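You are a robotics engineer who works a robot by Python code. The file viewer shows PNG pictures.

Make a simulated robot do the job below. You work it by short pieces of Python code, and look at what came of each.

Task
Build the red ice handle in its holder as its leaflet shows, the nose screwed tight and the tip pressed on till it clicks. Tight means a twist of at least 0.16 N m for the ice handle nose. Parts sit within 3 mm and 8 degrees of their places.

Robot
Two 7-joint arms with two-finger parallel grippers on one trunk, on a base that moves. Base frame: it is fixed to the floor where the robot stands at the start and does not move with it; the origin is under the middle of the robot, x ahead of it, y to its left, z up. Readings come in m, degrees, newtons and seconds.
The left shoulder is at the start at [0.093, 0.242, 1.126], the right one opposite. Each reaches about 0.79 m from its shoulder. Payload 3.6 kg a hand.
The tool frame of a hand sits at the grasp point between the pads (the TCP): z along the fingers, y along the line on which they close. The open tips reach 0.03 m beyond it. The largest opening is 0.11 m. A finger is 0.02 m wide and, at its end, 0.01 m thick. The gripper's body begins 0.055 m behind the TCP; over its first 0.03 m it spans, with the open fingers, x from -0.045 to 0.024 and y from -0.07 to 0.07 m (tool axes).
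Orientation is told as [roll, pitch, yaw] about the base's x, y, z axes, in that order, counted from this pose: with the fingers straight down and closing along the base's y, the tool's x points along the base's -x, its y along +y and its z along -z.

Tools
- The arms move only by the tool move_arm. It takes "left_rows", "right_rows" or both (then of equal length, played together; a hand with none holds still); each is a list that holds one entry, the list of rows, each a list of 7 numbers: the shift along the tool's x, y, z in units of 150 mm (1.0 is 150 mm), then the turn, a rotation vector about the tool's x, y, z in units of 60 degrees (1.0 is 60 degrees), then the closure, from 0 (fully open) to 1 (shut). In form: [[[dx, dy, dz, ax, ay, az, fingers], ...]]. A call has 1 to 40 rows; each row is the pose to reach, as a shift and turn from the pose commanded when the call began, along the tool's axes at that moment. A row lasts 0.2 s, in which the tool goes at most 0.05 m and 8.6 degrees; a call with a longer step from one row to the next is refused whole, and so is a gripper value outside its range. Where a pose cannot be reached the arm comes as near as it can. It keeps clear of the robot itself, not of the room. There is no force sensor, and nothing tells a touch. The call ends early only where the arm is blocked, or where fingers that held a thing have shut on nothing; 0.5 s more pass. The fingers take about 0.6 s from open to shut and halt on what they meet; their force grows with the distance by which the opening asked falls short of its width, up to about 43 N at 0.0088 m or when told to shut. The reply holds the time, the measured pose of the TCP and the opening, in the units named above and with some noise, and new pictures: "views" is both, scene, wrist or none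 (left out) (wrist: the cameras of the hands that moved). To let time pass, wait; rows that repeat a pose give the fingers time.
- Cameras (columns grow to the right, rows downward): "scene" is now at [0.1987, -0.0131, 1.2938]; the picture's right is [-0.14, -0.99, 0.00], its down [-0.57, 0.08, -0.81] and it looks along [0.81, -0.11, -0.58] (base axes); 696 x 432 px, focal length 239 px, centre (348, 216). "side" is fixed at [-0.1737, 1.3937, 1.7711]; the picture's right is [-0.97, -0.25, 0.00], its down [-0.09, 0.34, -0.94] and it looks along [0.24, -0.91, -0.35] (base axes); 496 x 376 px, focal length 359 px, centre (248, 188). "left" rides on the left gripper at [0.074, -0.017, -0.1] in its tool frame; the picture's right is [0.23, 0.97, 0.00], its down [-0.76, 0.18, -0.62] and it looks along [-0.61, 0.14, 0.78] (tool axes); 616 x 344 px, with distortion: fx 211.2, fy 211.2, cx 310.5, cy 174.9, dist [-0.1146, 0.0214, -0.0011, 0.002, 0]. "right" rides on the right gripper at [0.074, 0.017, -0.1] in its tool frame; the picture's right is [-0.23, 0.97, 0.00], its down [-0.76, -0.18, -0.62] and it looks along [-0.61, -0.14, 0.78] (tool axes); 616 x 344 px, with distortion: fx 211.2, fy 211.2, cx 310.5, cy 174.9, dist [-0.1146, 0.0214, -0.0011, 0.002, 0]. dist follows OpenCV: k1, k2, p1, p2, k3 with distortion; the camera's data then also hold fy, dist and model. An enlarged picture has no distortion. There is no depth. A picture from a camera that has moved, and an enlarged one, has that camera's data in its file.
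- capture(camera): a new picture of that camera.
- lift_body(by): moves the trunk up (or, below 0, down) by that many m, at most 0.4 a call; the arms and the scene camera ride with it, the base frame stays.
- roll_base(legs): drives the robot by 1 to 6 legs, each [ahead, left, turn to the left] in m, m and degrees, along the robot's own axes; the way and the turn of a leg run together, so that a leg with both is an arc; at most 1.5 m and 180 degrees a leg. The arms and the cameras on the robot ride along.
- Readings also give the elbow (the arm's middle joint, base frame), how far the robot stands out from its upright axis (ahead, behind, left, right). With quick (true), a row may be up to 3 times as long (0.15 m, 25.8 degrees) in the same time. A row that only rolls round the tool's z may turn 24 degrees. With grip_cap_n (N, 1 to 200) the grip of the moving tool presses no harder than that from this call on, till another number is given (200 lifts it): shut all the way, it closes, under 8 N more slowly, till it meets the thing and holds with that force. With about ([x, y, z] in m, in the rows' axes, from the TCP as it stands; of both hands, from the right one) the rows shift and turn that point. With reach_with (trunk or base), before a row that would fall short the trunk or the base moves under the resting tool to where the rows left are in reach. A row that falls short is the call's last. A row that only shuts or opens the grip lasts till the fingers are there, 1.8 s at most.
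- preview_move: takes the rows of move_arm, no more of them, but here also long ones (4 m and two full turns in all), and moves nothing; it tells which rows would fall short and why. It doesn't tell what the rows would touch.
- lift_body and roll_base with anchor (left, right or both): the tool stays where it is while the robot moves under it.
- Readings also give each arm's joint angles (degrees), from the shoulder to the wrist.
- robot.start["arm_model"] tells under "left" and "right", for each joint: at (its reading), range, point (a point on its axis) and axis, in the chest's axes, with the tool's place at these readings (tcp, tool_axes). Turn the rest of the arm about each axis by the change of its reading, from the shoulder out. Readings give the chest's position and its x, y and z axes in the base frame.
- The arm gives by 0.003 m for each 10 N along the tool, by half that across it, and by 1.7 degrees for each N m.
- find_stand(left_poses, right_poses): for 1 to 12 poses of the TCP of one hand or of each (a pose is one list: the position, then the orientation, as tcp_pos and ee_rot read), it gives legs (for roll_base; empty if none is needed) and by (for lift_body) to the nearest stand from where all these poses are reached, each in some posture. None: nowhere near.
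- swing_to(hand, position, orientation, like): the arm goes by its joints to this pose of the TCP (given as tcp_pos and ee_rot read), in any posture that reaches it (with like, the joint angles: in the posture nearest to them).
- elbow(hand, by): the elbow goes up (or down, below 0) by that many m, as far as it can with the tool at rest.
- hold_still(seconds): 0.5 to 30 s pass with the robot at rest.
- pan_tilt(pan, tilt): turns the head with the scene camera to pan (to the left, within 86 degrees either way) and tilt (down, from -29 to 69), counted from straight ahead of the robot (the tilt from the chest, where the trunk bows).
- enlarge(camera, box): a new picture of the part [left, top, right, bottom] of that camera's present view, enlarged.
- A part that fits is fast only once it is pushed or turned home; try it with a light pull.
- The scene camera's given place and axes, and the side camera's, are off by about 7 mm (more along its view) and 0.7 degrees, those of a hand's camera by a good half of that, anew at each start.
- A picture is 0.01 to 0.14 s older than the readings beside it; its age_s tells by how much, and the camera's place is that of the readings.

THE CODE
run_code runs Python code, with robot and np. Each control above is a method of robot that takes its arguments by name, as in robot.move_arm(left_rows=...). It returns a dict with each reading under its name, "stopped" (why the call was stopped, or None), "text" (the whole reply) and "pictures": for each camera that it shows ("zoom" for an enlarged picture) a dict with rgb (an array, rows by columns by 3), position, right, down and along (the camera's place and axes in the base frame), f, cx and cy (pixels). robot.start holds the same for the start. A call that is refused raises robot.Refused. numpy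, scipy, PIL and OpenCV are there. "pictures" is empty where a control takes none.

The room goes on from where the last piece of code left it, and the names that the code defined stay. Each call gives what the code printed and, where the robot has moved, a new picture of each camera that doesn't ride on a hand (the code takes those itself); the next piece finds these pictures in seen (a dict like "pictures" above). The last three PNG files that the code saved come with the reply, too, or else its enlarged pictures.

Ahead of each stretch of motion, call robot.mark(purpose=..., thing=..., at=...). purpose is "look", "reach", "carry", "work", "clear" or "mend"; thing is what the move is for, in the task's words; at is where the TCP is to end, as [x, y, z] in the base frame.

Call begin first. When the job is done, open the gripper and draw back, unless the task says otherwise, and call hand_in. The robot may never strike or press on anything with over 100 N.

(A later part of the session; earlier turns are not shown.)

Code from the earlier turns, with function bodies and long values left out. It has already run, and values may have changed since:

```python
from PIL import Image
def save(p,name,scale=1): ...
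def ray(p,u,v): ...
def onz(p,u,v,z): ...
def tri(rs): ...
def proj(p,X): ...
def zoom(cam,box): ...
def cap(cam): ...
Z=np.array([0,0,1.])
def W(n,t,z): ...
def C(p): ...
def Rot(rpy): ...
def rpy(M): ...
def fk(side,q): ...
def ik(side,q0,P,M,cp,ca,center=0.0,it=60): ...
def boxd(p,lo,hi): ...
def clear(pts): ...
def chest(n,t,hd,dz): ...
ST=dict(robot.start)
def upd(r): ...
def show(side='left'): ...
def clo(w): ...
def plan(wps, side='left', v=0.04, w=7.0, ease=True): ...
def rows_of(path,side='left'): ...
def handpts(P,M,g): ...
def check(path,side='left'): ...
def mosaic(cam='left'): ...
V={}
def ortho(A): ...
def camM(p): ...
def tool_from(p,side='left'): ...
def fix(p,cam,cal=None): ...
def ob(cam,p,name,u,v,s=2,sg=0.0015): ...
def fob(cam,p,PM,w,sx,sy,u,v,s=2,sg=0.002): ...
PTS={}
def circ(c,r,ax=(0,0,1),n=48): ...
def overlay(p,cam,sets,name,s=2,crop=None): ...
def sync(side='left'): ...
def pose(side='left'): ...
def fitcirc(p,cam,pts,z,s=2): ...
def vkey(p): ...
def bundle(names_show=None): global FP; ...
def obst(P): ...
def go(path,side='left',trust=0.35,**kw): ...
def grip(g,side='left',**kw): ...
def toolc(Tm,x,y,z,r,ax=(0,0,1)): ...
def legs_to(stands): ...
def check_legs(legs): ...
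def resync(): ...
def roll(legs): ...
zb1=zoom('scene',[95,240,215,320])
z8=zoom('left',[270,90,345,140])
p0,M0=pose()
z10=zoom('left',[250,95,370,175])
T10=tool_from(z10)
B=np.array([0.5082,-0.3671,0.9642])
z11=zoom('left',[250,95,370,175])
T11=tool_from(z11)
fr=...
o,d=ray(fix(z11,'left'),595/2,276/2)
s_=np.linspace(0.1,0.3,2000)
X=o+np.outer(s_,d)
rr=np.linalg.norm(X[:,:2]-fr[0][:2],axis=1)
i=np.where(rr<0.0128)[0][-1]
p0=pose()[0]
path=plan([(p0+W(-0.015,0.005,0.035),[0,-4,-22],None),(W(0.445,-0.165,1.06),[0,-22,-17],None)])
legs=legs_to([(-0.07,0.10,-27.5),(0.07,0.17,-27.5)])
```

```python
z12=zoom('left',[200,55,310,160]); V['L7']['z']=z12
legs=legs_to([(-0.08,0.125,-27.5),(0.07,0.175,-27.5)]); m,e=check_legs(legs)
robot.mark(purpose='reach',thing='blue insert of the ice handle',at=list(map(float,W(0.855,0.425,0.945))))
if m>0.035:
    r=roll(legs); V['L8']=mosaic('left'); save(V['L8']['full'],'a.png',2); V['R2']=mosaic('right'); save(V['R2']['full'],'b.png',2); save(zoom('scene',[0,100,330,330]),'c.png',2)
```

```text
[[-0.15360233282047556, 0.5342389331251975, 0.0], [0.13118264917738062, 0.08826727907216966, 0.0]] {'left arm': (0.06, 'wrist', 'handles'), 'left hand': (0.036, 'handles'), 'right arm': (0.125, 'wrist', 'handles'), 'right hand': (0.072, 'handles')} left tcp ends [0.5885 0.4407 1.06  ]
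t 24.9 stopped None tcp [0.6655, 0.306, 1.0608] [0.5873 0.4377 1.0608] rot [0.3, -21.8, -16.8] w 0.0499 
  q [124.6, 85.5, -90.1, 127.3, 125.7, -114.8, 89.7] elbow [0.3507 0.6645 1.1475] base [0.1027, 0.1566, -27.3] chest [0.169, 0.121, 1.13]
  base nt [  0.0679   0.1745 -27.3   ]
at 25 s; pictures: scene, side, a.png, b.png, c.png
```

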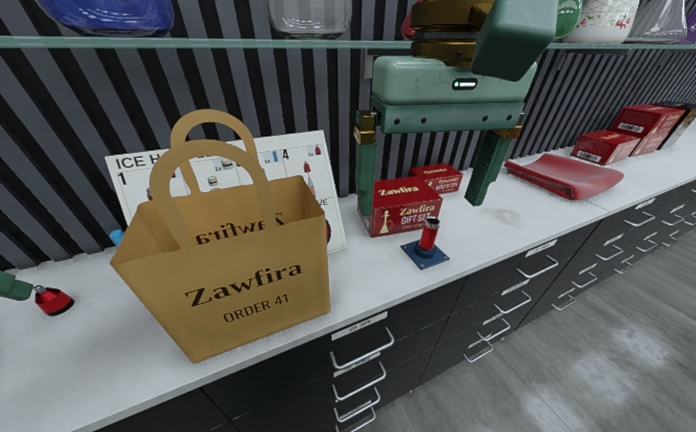

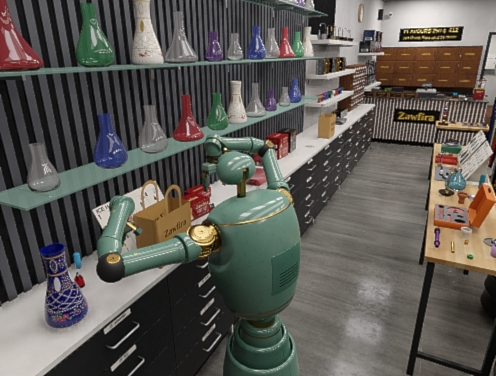

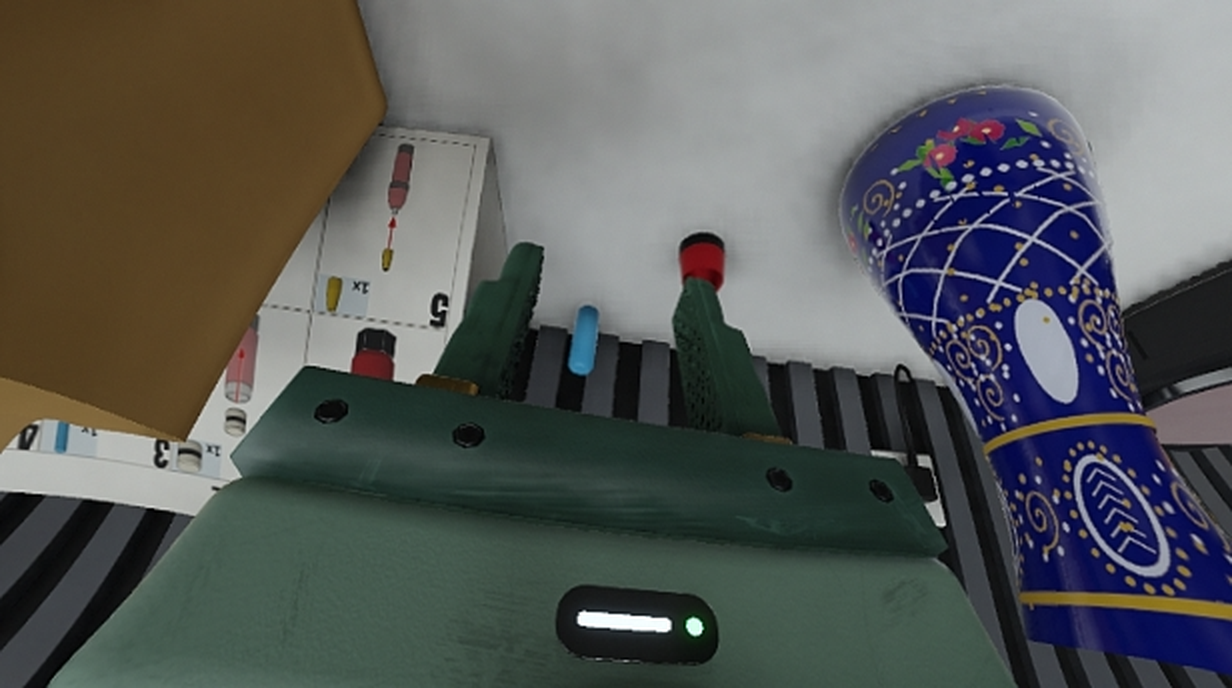

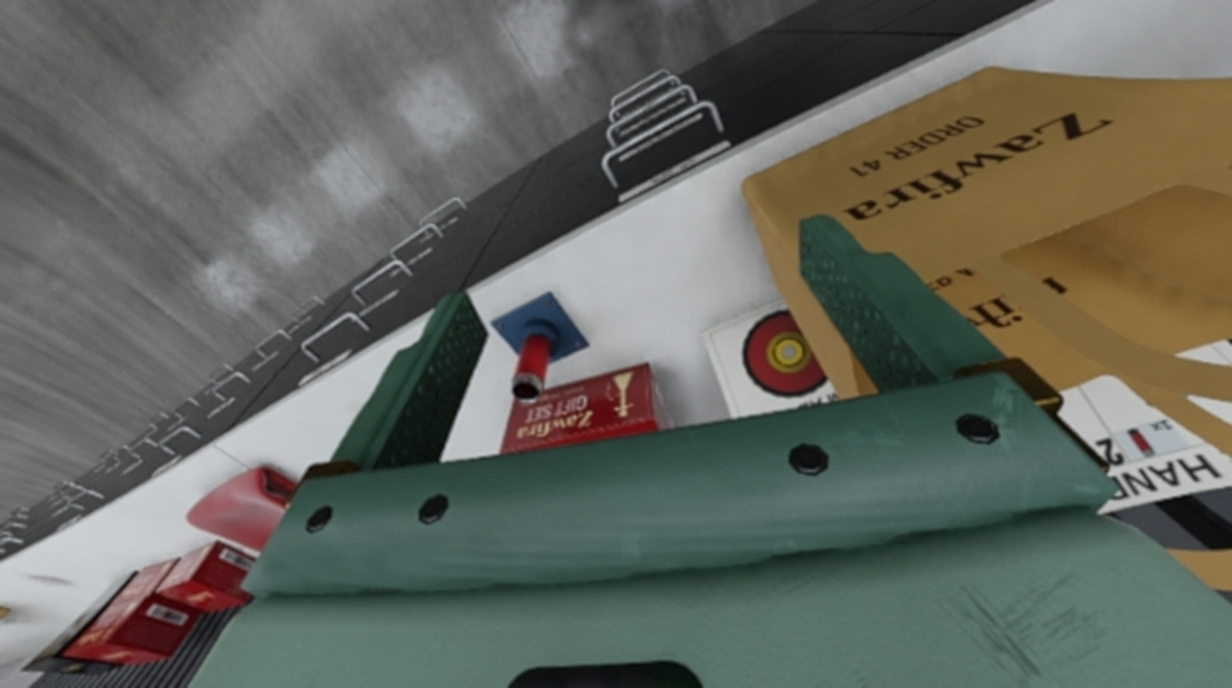

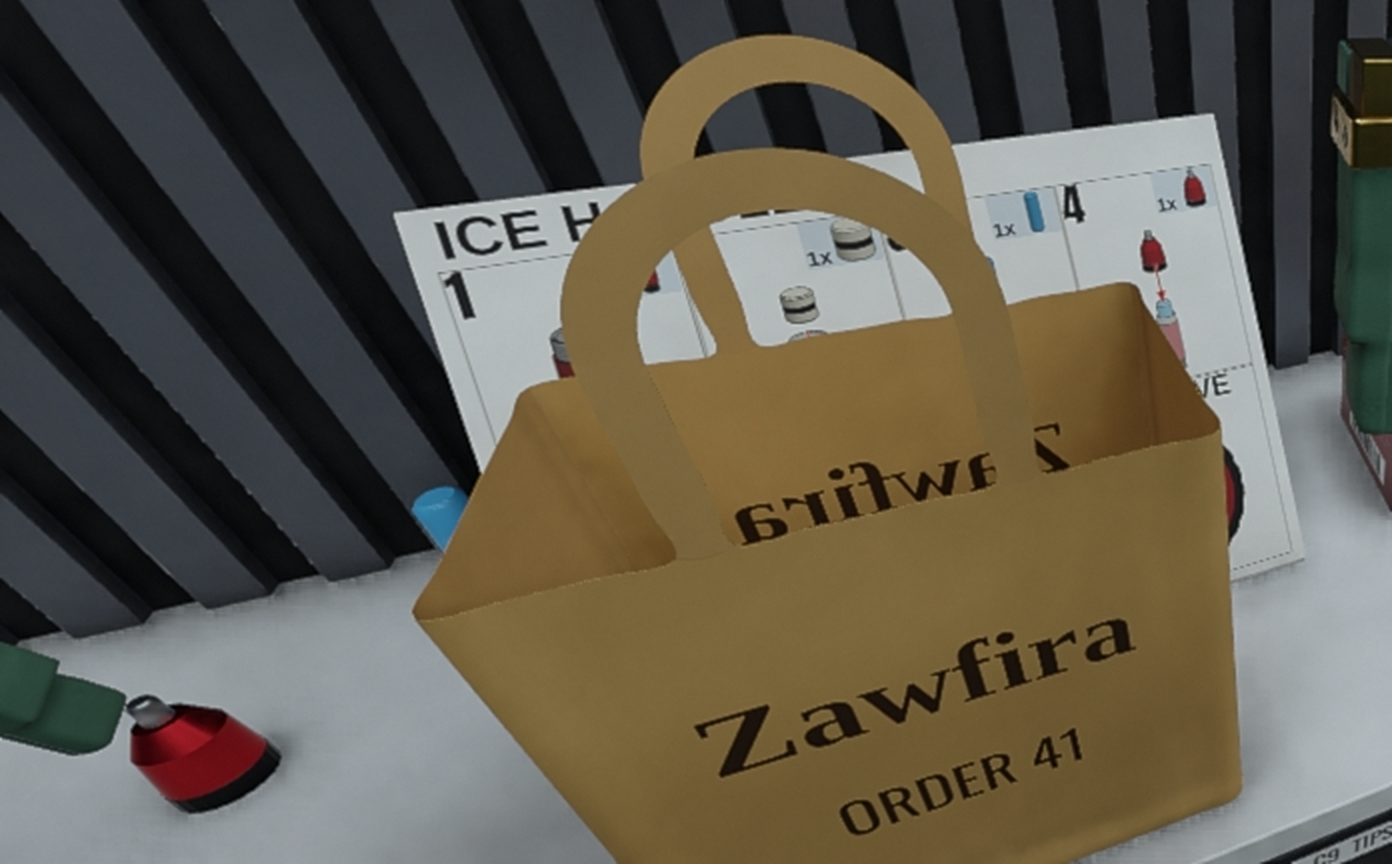

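```python
z13=zoom('left',[260,135,370,197]); save(z13,'a.png',2)
z14=zoom('side',[50,245,112,292]); z15=zoom('scene',[70,205,170,270])
im=Image.new('RGB',(1392,752)); im.paste(Image.fromarray(z14['rgb']).resize((992,752),Image.LANCZOS).crop((0,0,696,752)),(0,0)); im.paste(Image.fromarray(z15['rgb']).resize((1392,864),Image.LANCZOS).crop((300,0,996,752)),(696,0)); im.save('b.png')
save(zoom('scene',[320,150,480,250]),'c.png',2)
```

```text
at 25 s; pictures: a.png, b.png, c.png
```

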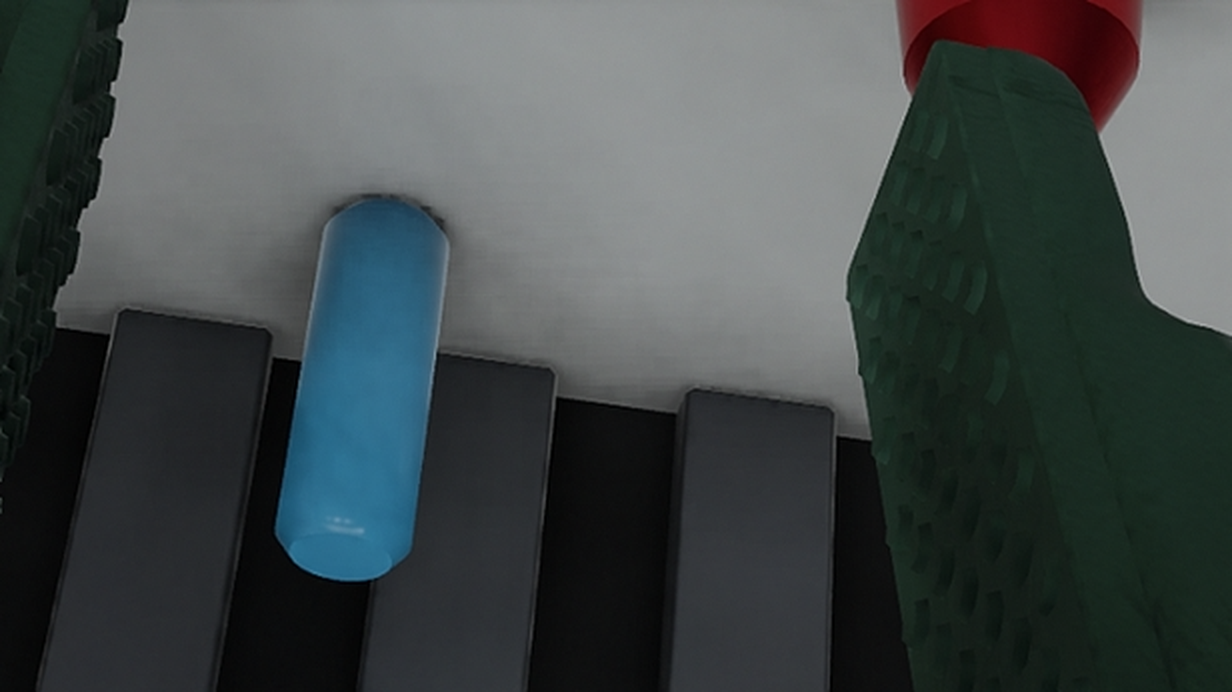

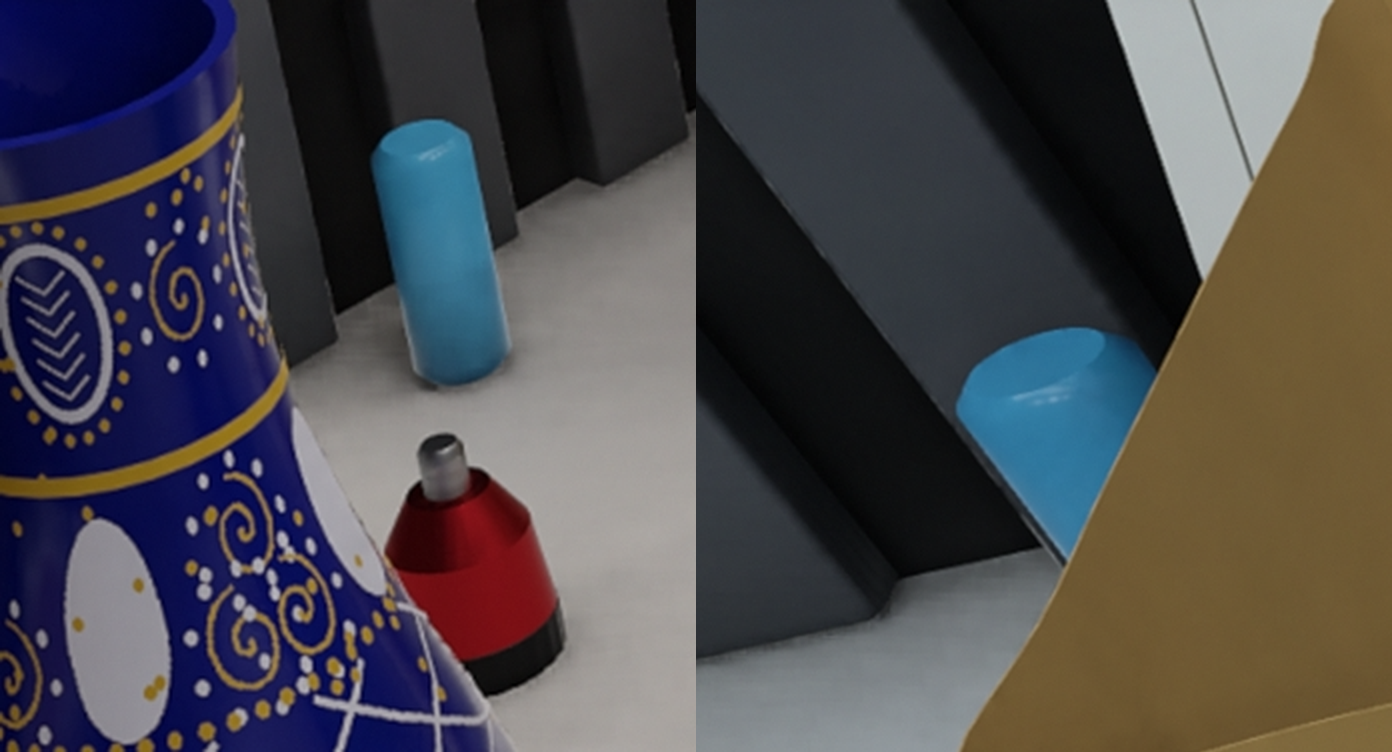

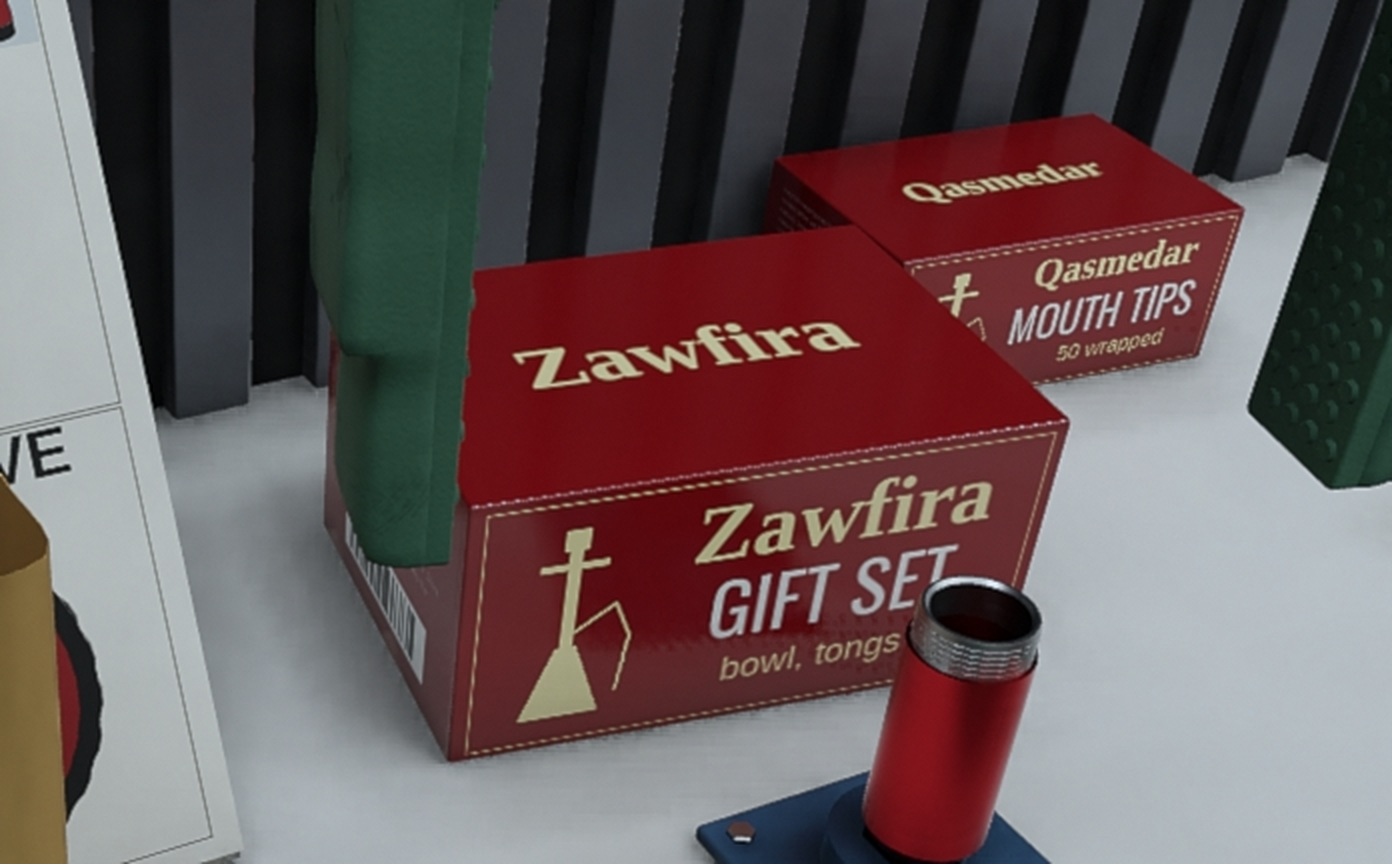

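```python
ob('left',z13,'blue',340,556);ob('side',z14,'blue',419,137);ob('scene',z15,'blue',1038-396,364);ob('side',z14,'nosetop',439,443)
bundle(['blue','nosetop','body','lc'])
q13=fix(z13,'left'); bl=PTS['blue']
for uv in[(125,310),(268,328),(552,368),(692,390),(832,408)]: print('slat',C(onz(q13,uv[0]/2,uv[1]/2,0.859)))
Lf=fix(V['L8']['full'],'left')
print('bag BL',C(onz(Lf,386/2,108/2,0.859)),'vase edge',C(onz(Lf,838/2,200/2,0.88)),C(onz(Lf,900/2,112/2,0.88)))
overlay(z13,'left',[circ(bl,0.009,n=24),circ(bl-[0,0,0.005],0.012,n=24),circ([bl[0],bl[1],0.864],0.012,n=24),circ([bl[0],bl[1],0.859],0.009,n=24)],'a.png',2)
Mb=Rot([0,-30,-17]); Gp=bl-[0,0,0.013]; Pb=Gp-Mb@[0,0,0.02]
print(C(Pb),{k:round(float(v.min()),3) for k,v in obst(handpts(Pb,Mb,clo(0.05))).items()})
preb=Pb+W(-0.04,0.012,0.035)
path=plan([(W(0.72,0.45,1.03),[0,-27,-17],None),(preb,Mb,None)]); check(path)
```

```text
scene [-1.   0.2 -4.8] [-0.54  0.88  0.01] +- [2.1 1.5 1.4] [0.16 0.15 0.1 ]
side [-1.5  0.1  0.7] [-0.49 -0.3   0.37] +- [5.6 5.6 4.8] [0.16 0.16 0.22]
left [ 3.5  1.2 -2.9] [ 0.01 -0.03  0.03] +- [0.5 0.6 0.9] [0.15 0.17 0.13]
right [0.5 2.4 1.4] [-0.09  0.03 -0.19] +- [2.3 2.2 2.7] [0.26 0.26 0.28]
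finger [0.0097 0.0006 0.0301]
blue [0.935  0.2355 0.9327] [0.003  0.0011 0.002 ] [0.8656 0.4247 0.9327]
body [ 0.5095 -0.3679  0.9635] [0.0011 0.0005 0.0018] [ 0.5749 -0.2539  0.9635]
lc [0.7211 0.195  0.8623] [0.0016 0.0011 0.002 ] [0.6648 0.3406 0.8623]
nosetop [0.8369 0.3514 0.9234] [0.0023 0.0016 0.0021] [0.7456 0.5177 0.9234]
rms 0.37640037001935234 []
slat [0.9099 0.3708 0.859 ]
slat [0.9092 0.4016 0.859 ]
slat [0.9096 0.4637 0.859 ]
slat [0.9107 0.4949 0.859 ]
slat [0.9101 0.5261 0.859 ]
bag BL [0.6529 0.2667 0.859 ] vase edge [0.6546 0.5907 0.88  ] [0.5861 0.5916 0.88  ]
[0.8556 0.4256 0.937 ] {'wall': 0.011, 'shelf': 0.217, 'bag': 0.135, 'handles': 0.187, 'leaf': 0.01, 'vase': 0.153, 'box': 0.505}
rows 8 arm (0.029, 'wrist', 'shelf', 3) hand (0.019, 'leaf', 7) ikerr 0.0 q [105.  60. -93.  78.  97. -76.  53.]
every row is in reach
at 25 s; pictures: scene, side, a.png
```

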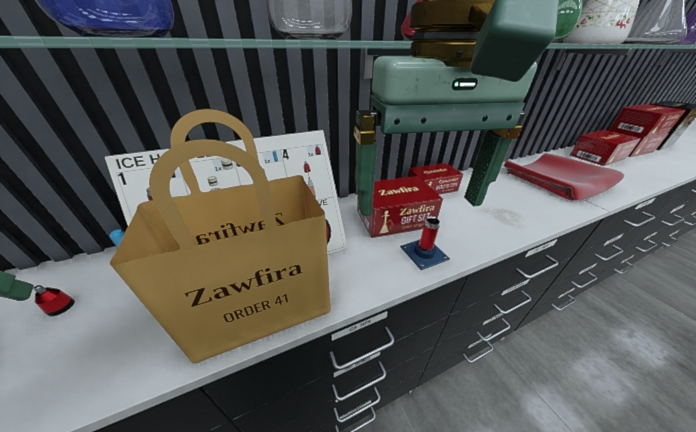

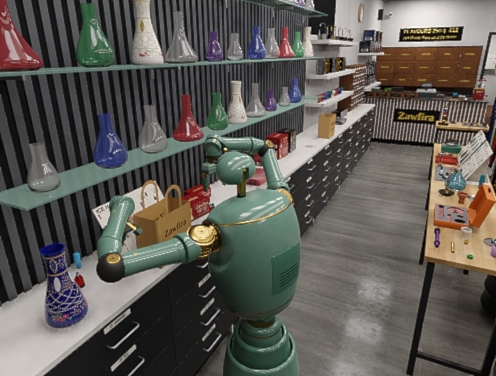

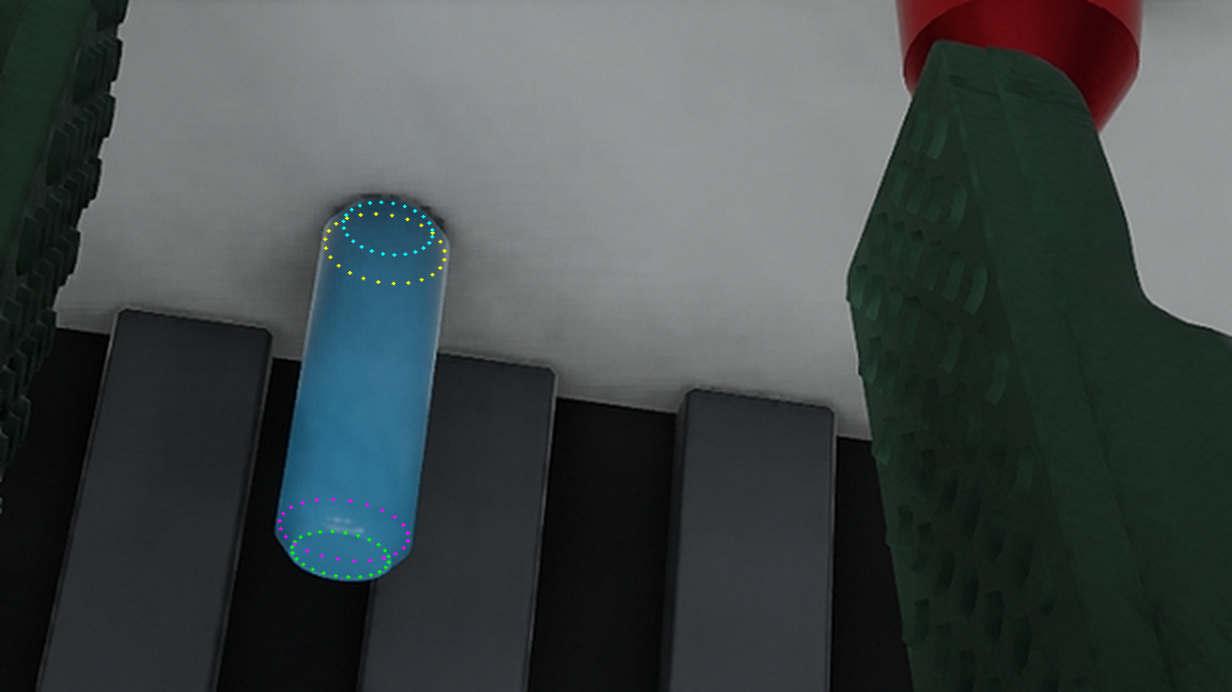

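```python
Mb=Rot([0,-30,-20]); Gp=bl-[0,0,0.012]; Pb=Gp-Mb@[0,0,0.02]
preb=Pb+W(-0.035,0.008,0.025)
path=plan([(W(0.71,0.452,1.005),[0,-27,-19],None),(preb,Mb,None)]); check(path)
r=go(path); V['L9']=mosaic('left'); save(V['L9']['full'],'b.png',2)
z16=zoom('left',[220,80,400,200]); overlay(z16,'left',[circ(bl,0.009,n=24),circ(bl-[0,0,0.005],0.0125,n=24),circ([bl[0],bl[1],0.864],0.0125,n=24),circ([bl[0],bl[1],0.859],0.009,n=24)],'a.png',2)
z17=zoom('side',[45,205,135,295]); save(z17,'c.png',2)
```

```text
rows 8 arm (0.05, 'wrist', 'leaf', 7) hand (0.015, 'leaf', 7) ikerr 0.0 q [105.  59. -95.  76.  99. -72.  48.]
every row is in reach
t 27.1 stopped None tcp [0.8912, 0.2555, 0.9649] [0.8186 0.4352 0.9649] rot [0.0, -29.9, -19.8] w 0.0499 
  q [104.6, 59.7, -94.0, 76.7, 98.5, -73.0, 48.4] elbow [0.4654 0.5812 1.1344] base [0.1023, 0.1565, -27.3] chest [0.1671, 0.1204, 1.1311]
  aim [0.893 0.254 0.963] err mm [-1.5  1.   1.6] cam-tcp [0.8918 0.2545 0.9644] rot err [0.05 0.1  0.18]
at 27 s; pictures: scene, side, b.png, a.png, c.png
```

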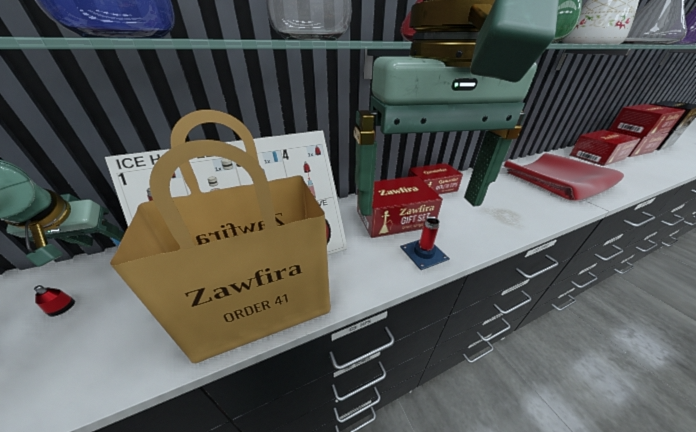

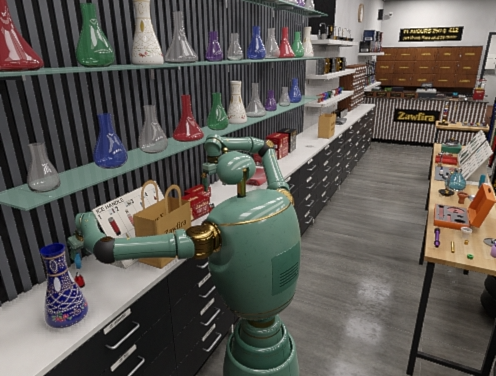

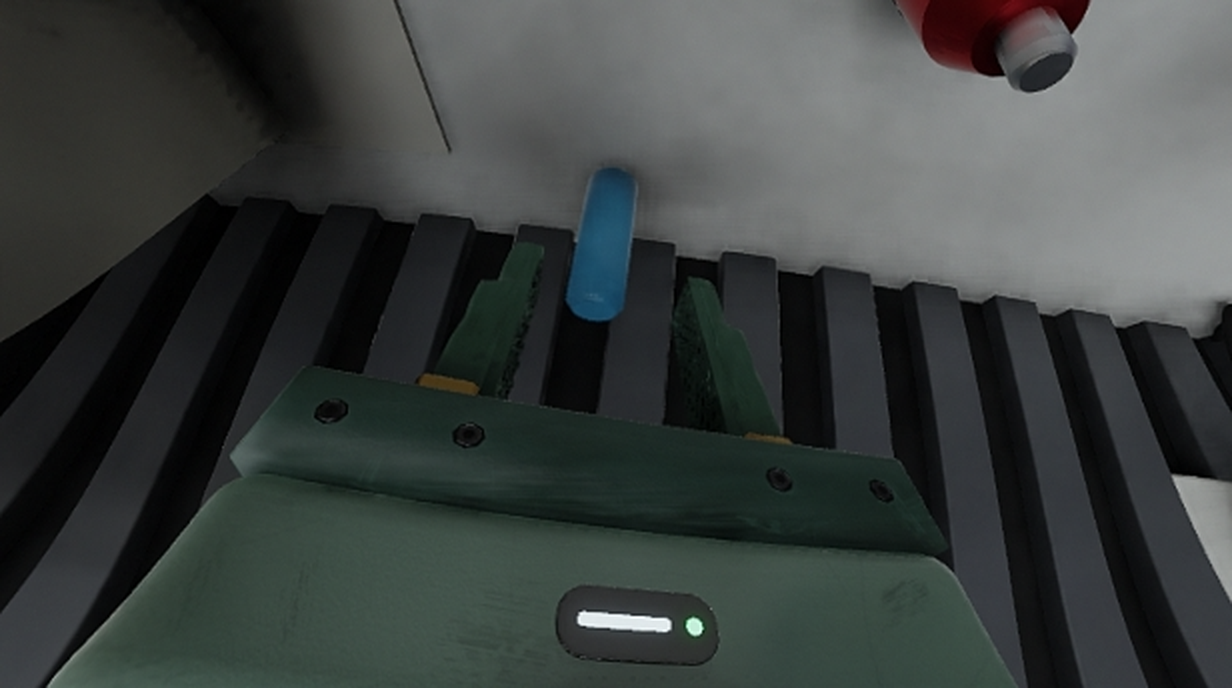

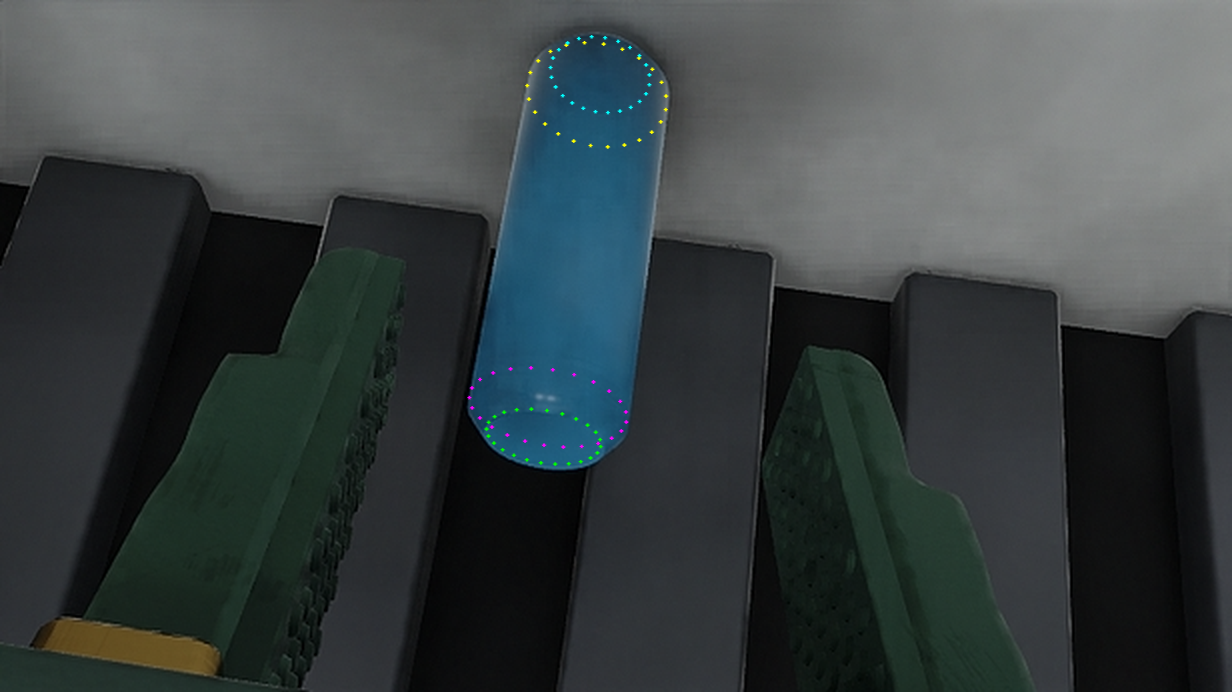

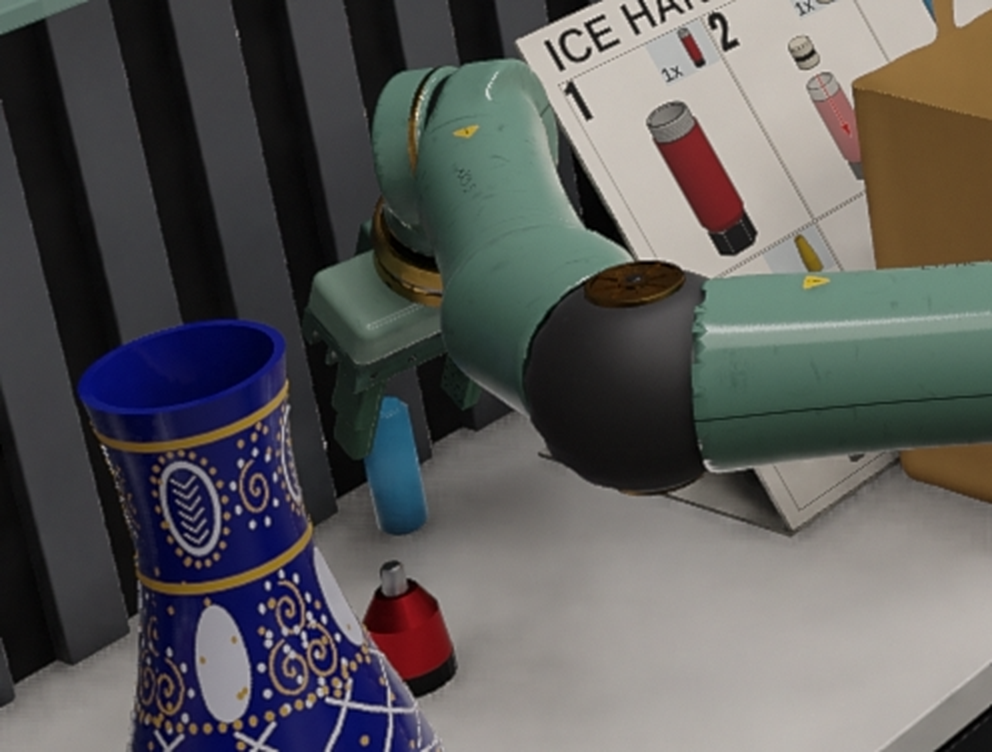

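```python
z18=zoom('left',[440,0,570,73]); save(z18,'c.png',2)
bl=bl+[-0.0005,0,0.0008]; Pb=bl-[0,0,0.012]-Mb@[0,0,0.02]
path=plan([(Pb,Mb,None)],v=0.018); r=go(path)
z19=zoom('left',[220,70,400,190]); T19=tool_from(z19)
def bluesets(c,ax=np.array([0,0,1.])): return [circ(c,0.009,ax,24),circ(c-0.005*ax,0.0125,ax,24),circ(c-0.070*ax,0.0125,ax,24),circ(c-0.075*ax,0.009,ax,24)]
overlay(z19,'left',bluesets(bl),'a.png',2); print('in tool',T19[1].T@(bl-[0,0,0.012]-T19[0]))
V['L10']=mosaic('left'); f=V['L10']['full']['rgb']; Image.fromarray((255*(f/255.)**0.6).astype(np.uint8)).resize((1232,688),Image.LANCZOS).save('b.png')
```

```text
t 28.4 stopped None tcp [0.9227, 0.2381, 0.9384] [0.853  0.4247 0.9384] rot [-0.2, -30.1, -19.7] w 0.0499 
  q [100.5, 52.1, -92.6, 63.5, 98.8, -68.4, 41.2] elbow [0.4857 0.5448 1.1192] base [0.1023, 0.1565, -27.3] chest [0.1671, 0.1202, 1.131]
  aim [0.9251 0.2389 0.9388] err mm [-1.8 -0.4  0.3] cam-tcp [0.9239 0.2389 0.9399] rot err [-0.18 -0.02  0.15]
in tool [-0.0004  0.0004  0.0215]
at 28 s; pictures: scene, side, c.png, a.png, b.png
```

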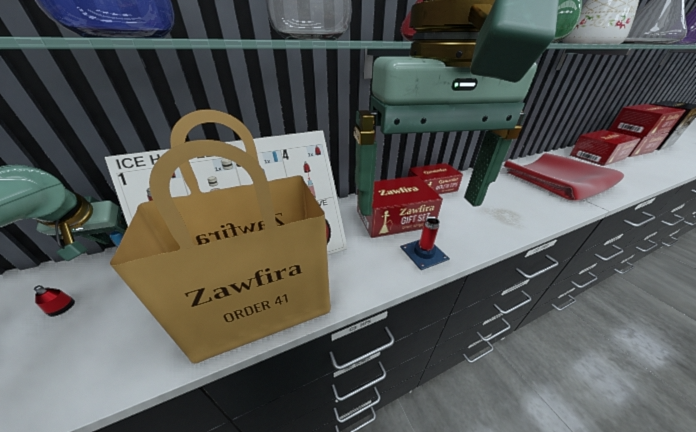

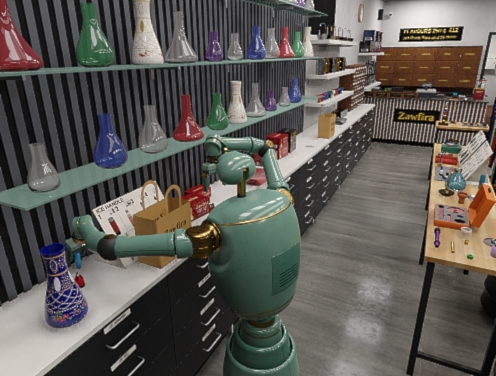

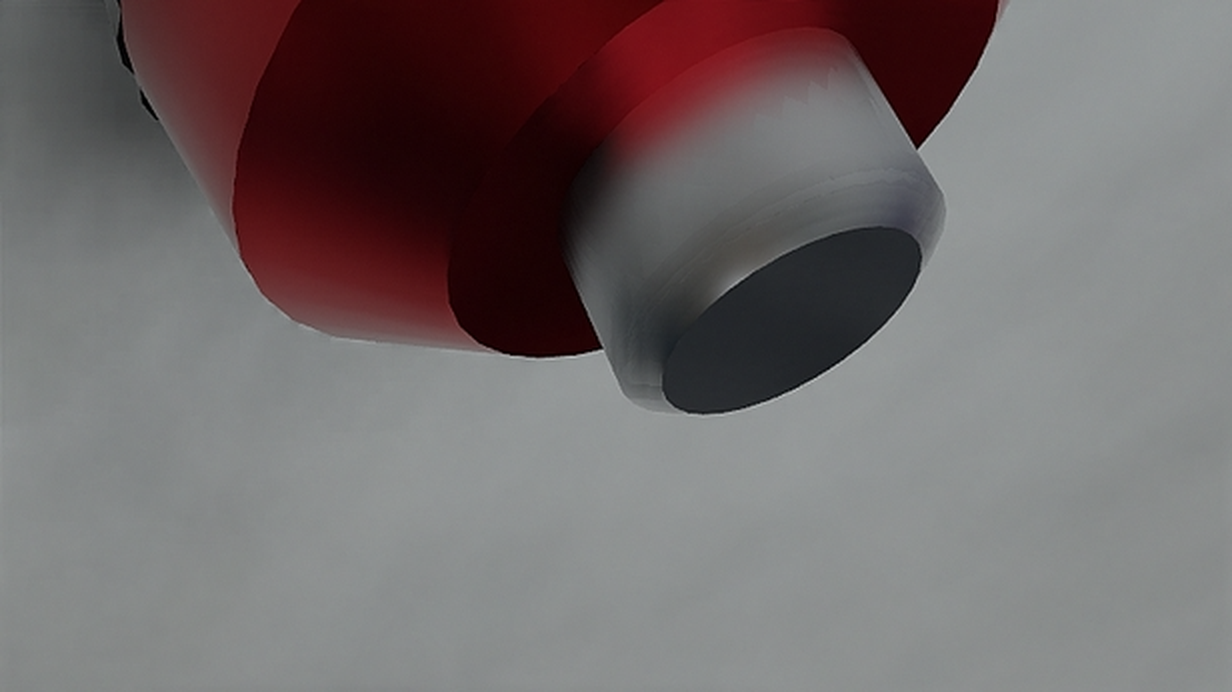

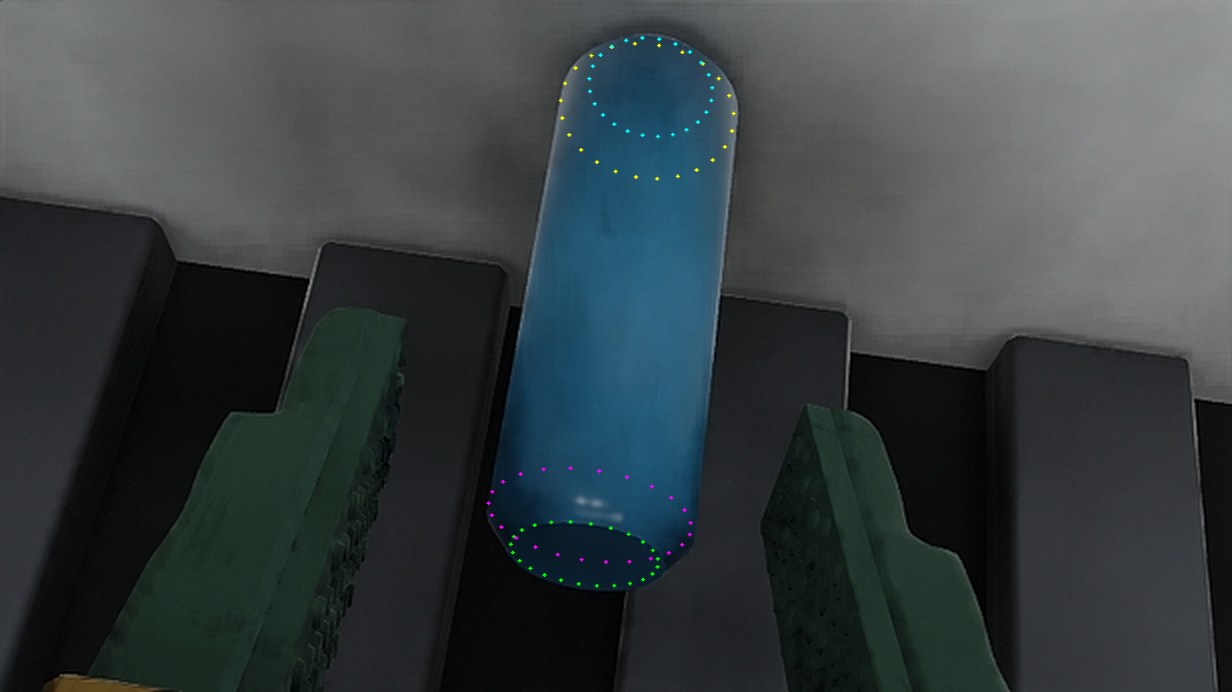

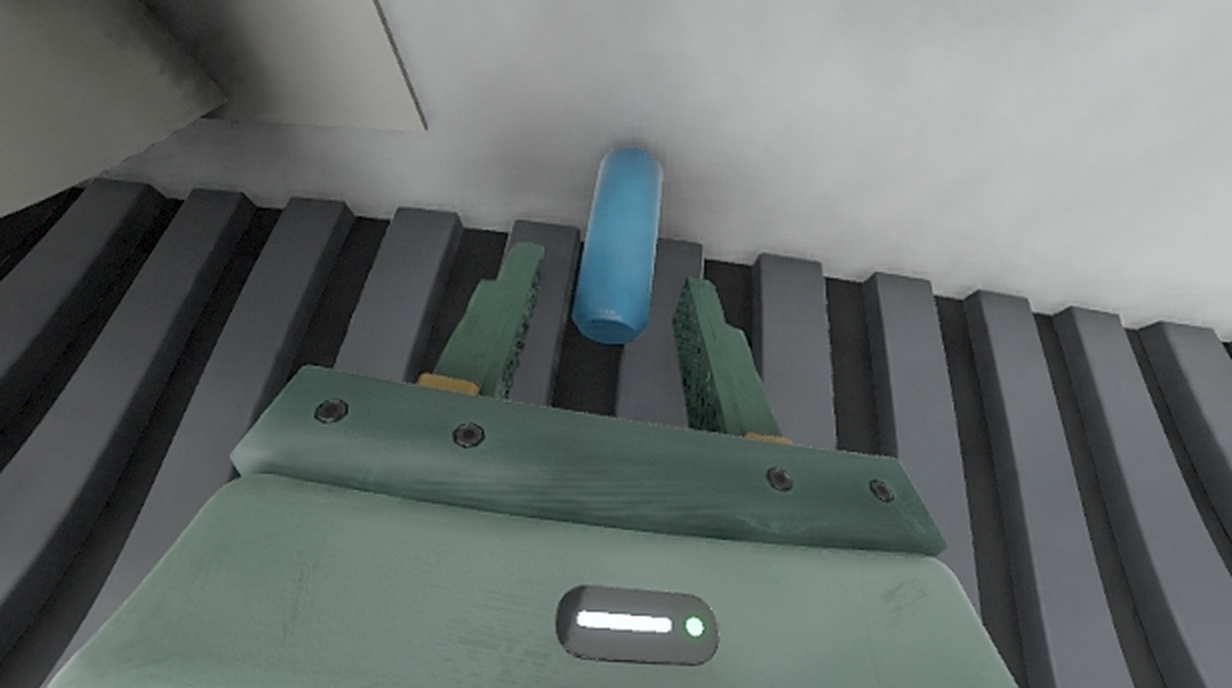

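```python
ob('left',z18,'nosetop',792,320)
r=grip(1.0,grip_cap_n=22)
z20=zoom('left',[220,70,400,190]); T20=tool_from(z20)
btool=T19[1].T@(bl+W(-0.002,0,0.0012)-T19[0]); btool[1]=0; bax=Mb.T@Z; print(btool,bax)
overlay(z20,'left',bluesets(T20[0]+T20[1]@btool,T20[1]@bax),'a.png',2)
if 0.021<ST['left_gripper_width']<0.027:
    robot.mark(purpose='carry',thing='blue insert of the ice handle',at=list(map(float,B+W(-0.01,0,0.034))))
    path=plan([(Pb+W(-0.012,0.004,0.025),None,None),(W(0.72,0.448,1.015),None,None),(W(0.585,0.44,1.07),None,None)]); check(path)
    r=go(path); z21=zoom('left',[220,70,400,190]); T21=tool_from(z21); overlay(z21,'left',bluesets(T21[0]+T21[1]@btool,T21[1]@bax),'b.png',2)
    legs=legs_to([(-0.08,0.125,-27.5),(-0.07,-0.43,-27.5)]); m,e=check_legs(legs)
```

```text
t 29.9 stopped None tcp [0.9232, 0.2384, 0.9394] [0.8535 0.4251 0.9394] rot [-0.1, -30.1, -19.7] w 0.0241 
  q [100.6, 52.2, -92.5, 63.6, 98.8, -68.5, 41.3] elbow [0.4857 0.5448 1.1192] base [0.1023, 0.1565, -27.3] chest [0.167, 0.1202, 1.1311]
[-0.0053  0.      0.009 ] [-0.5    0.    -0.866]
rows 9 arm (0.04, 'wrist', 'leaf', 0) hand (0.012, 'leaf', 0) ikerr 0.0 q [ 123.   90.  -87.  132.  117. -107.   82.]
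every row is in reach
t 32.2 stopped None tcp [0.6633, 0.3096, 1.07] [0.5844 0.4407 1.07  ] rot [-0.1, -29.9, -19.8] w 0.024 
  q [117.8, 90.4, -81.8, 132.1, 117.7, -107.1, 82.7] elbow [0.3273 0.6769 1.1355] base [0.1023, 0.1565, -27.3] chest [0.167, 0.1203, 1.131]
  aim [0.6637 0.3088 1.07  ] err mm [-0.3  0.3 -0.7] cam-tcp [0.6634 0.3084 1.0685] rot err [0.   0.11 0.1 ]
[[-0.12927561234610147, -0.08652861302424997, 0.0], [0.15609511691535996, -0.5326906367444243, 0.0]] {'left arm': (0.076, 'wrist', 'handles'), 'left hand': (0.034, 'handles'), 'right arm': (0.132, 'wrist', 'handles'), 'right hand': (0.078, 'handles')} left tcp ends [ 0.4469 -0.1636  1.07  ]
at 32 s; pictures: scene, side, a.png, b.png
```

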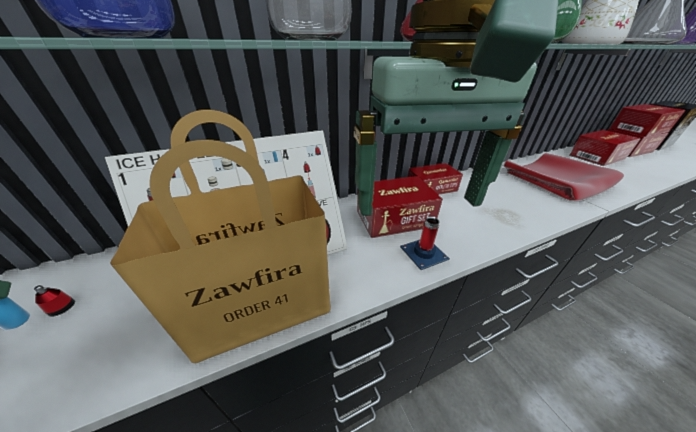

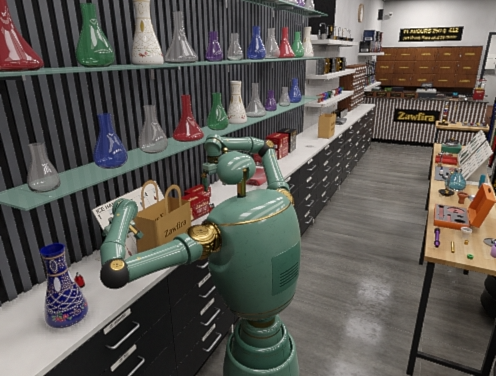

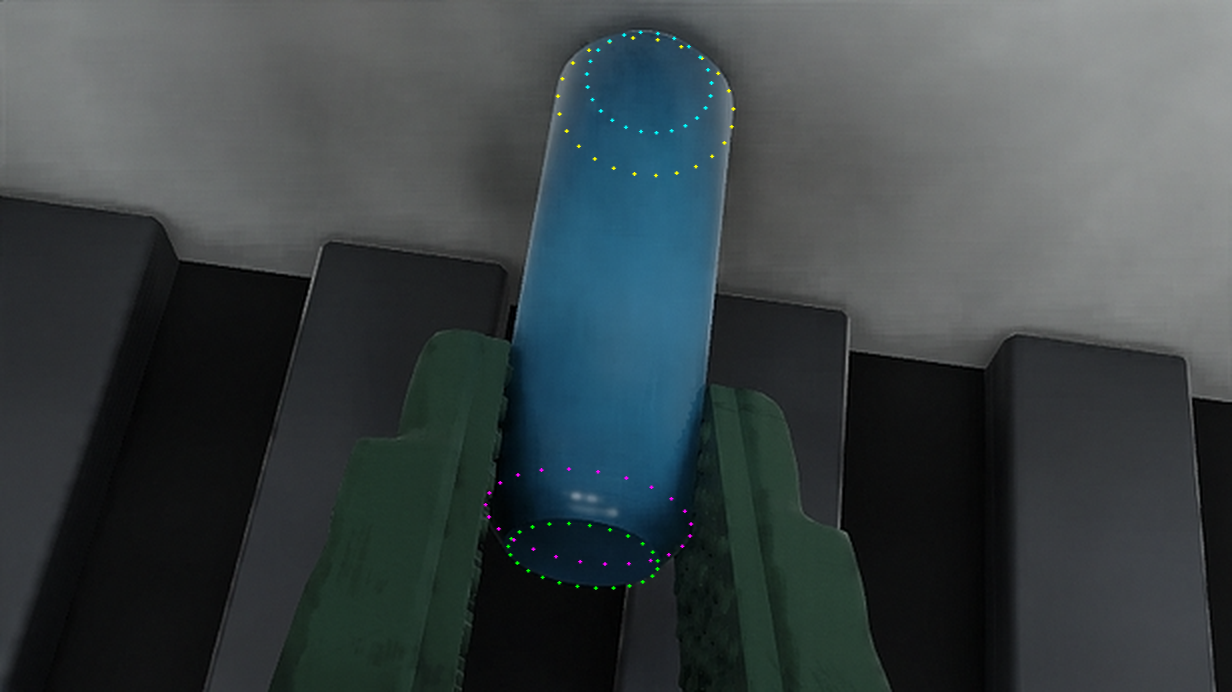

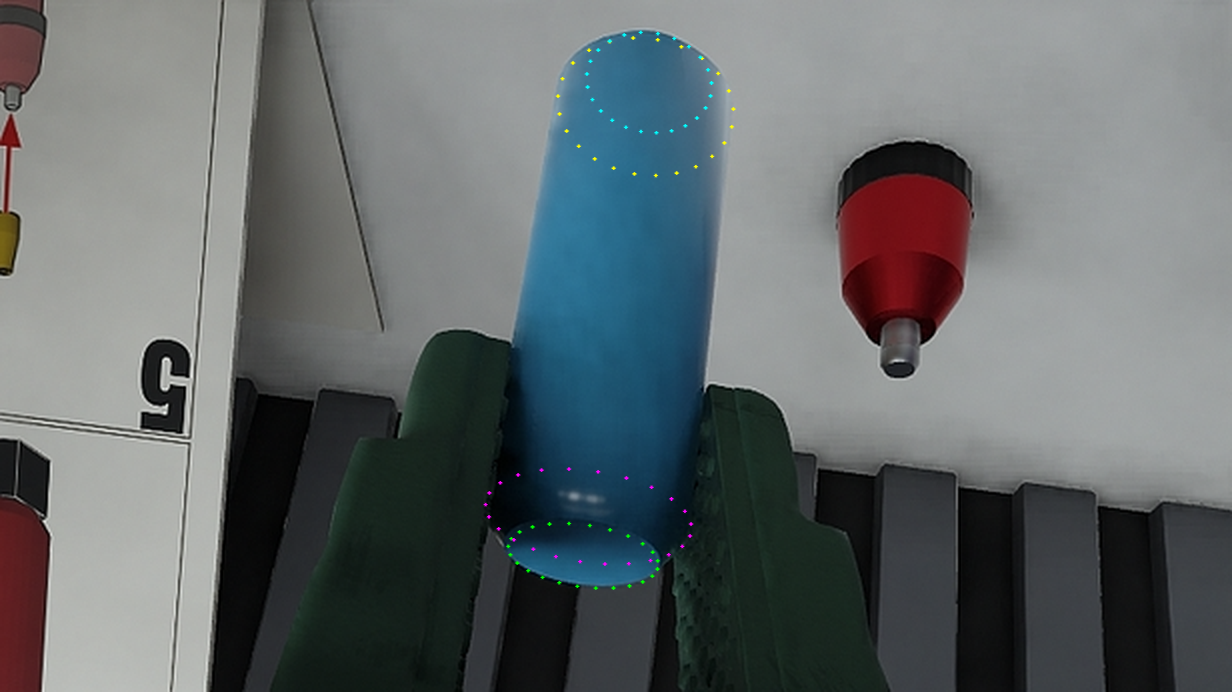

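```python
z22=zoom('left',[320,85,400,145]); V['L11']=mosaic('left')
r=roll(legs)
bbot=btool-0.0765*bax
Pi=B+[0,0,0.018]-Mb@bbot
path=plan([(Pi+W(-0.02,0.012,0.008),Mb,None),(Pi,Mb,None)]); check(path); r=go(path)
z23=zoom('left',[260,25,400,125]); T23=tool_from(z23)
overlay(z23,'left',[circ(B,0.0155)]+bluesets(T23[0]+T23[1]@btool,T23[1]@bax)[2:],'a.png',2)
z24=zoom('scene',[65,195,195,290]); overlay(z24,'scene',[circ(B,0.0155)]+bluesets(T23[0]+T23[1]@btool,T23[1]@bax),'b.png',2)
z25=zoom('side',[185,180,239,221]); overlay(z25,'side',[circ(B,0.0155,n=16)]+[s[::2] for s in bluesets(T23[0]+T23[1]@btool,T23[1]@bax)[1:3]],'c.png',3,(130,20,370,320))
print(T23[0]+T23[1]@bbot)
```

```text
t 36.5 stopped None tcp [0.3971, -0.2524, 1.0696] [ 0.4409 -0.1643  1.0696] rot [-0.2, -29.9, -19.9] w 0.024 
  q [117.8, 90.3, -81.7, 132.0, 117.9, -107.2, 82.7] elbow [0.1864 0.0694 1.1376] base [-0.1649, -0.4072, -27.5] chest [-0.098, -0.4407, 1.1308]
  base nt [ -0.0766  -0.4326 -27.5   ]
rows 5 arm (0.135, 'wrist', 'shelf', 4) hand (0.092, 'box', 4) ikerr 0.0 q [ 112.   64.  -85.  107.  107. -101.   82.]
every row is in reach
t 38.0 stopped None tcp [0.4994, -0.3649, 1.0643] [ 0.5644 -0.2531  1.0643] rot [-0.2, -30.0, -20.0] w 0.024 
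  q [110.8, 63.6, -82.4, 107.2, 107.1, -102.3, 82.5] elbow [ 0.3062 -0.0124  1.1548] base [-0.1649, -0.4069, -27.5] chest [-0.098, -0.4411, 1.1307]
  aim [ 0.4996 -0.364   1.0639] err mm [ 0.9 -1.1  0.2] cam-tcp [ 0.5016 -0.3652  1.0639] rot err [-0.14  0.05 -0.1 ]
[ 0.5101 -0.3685  0.9822]
at 38 s; pictures: scene, side, a.png, b.png, c.png
```

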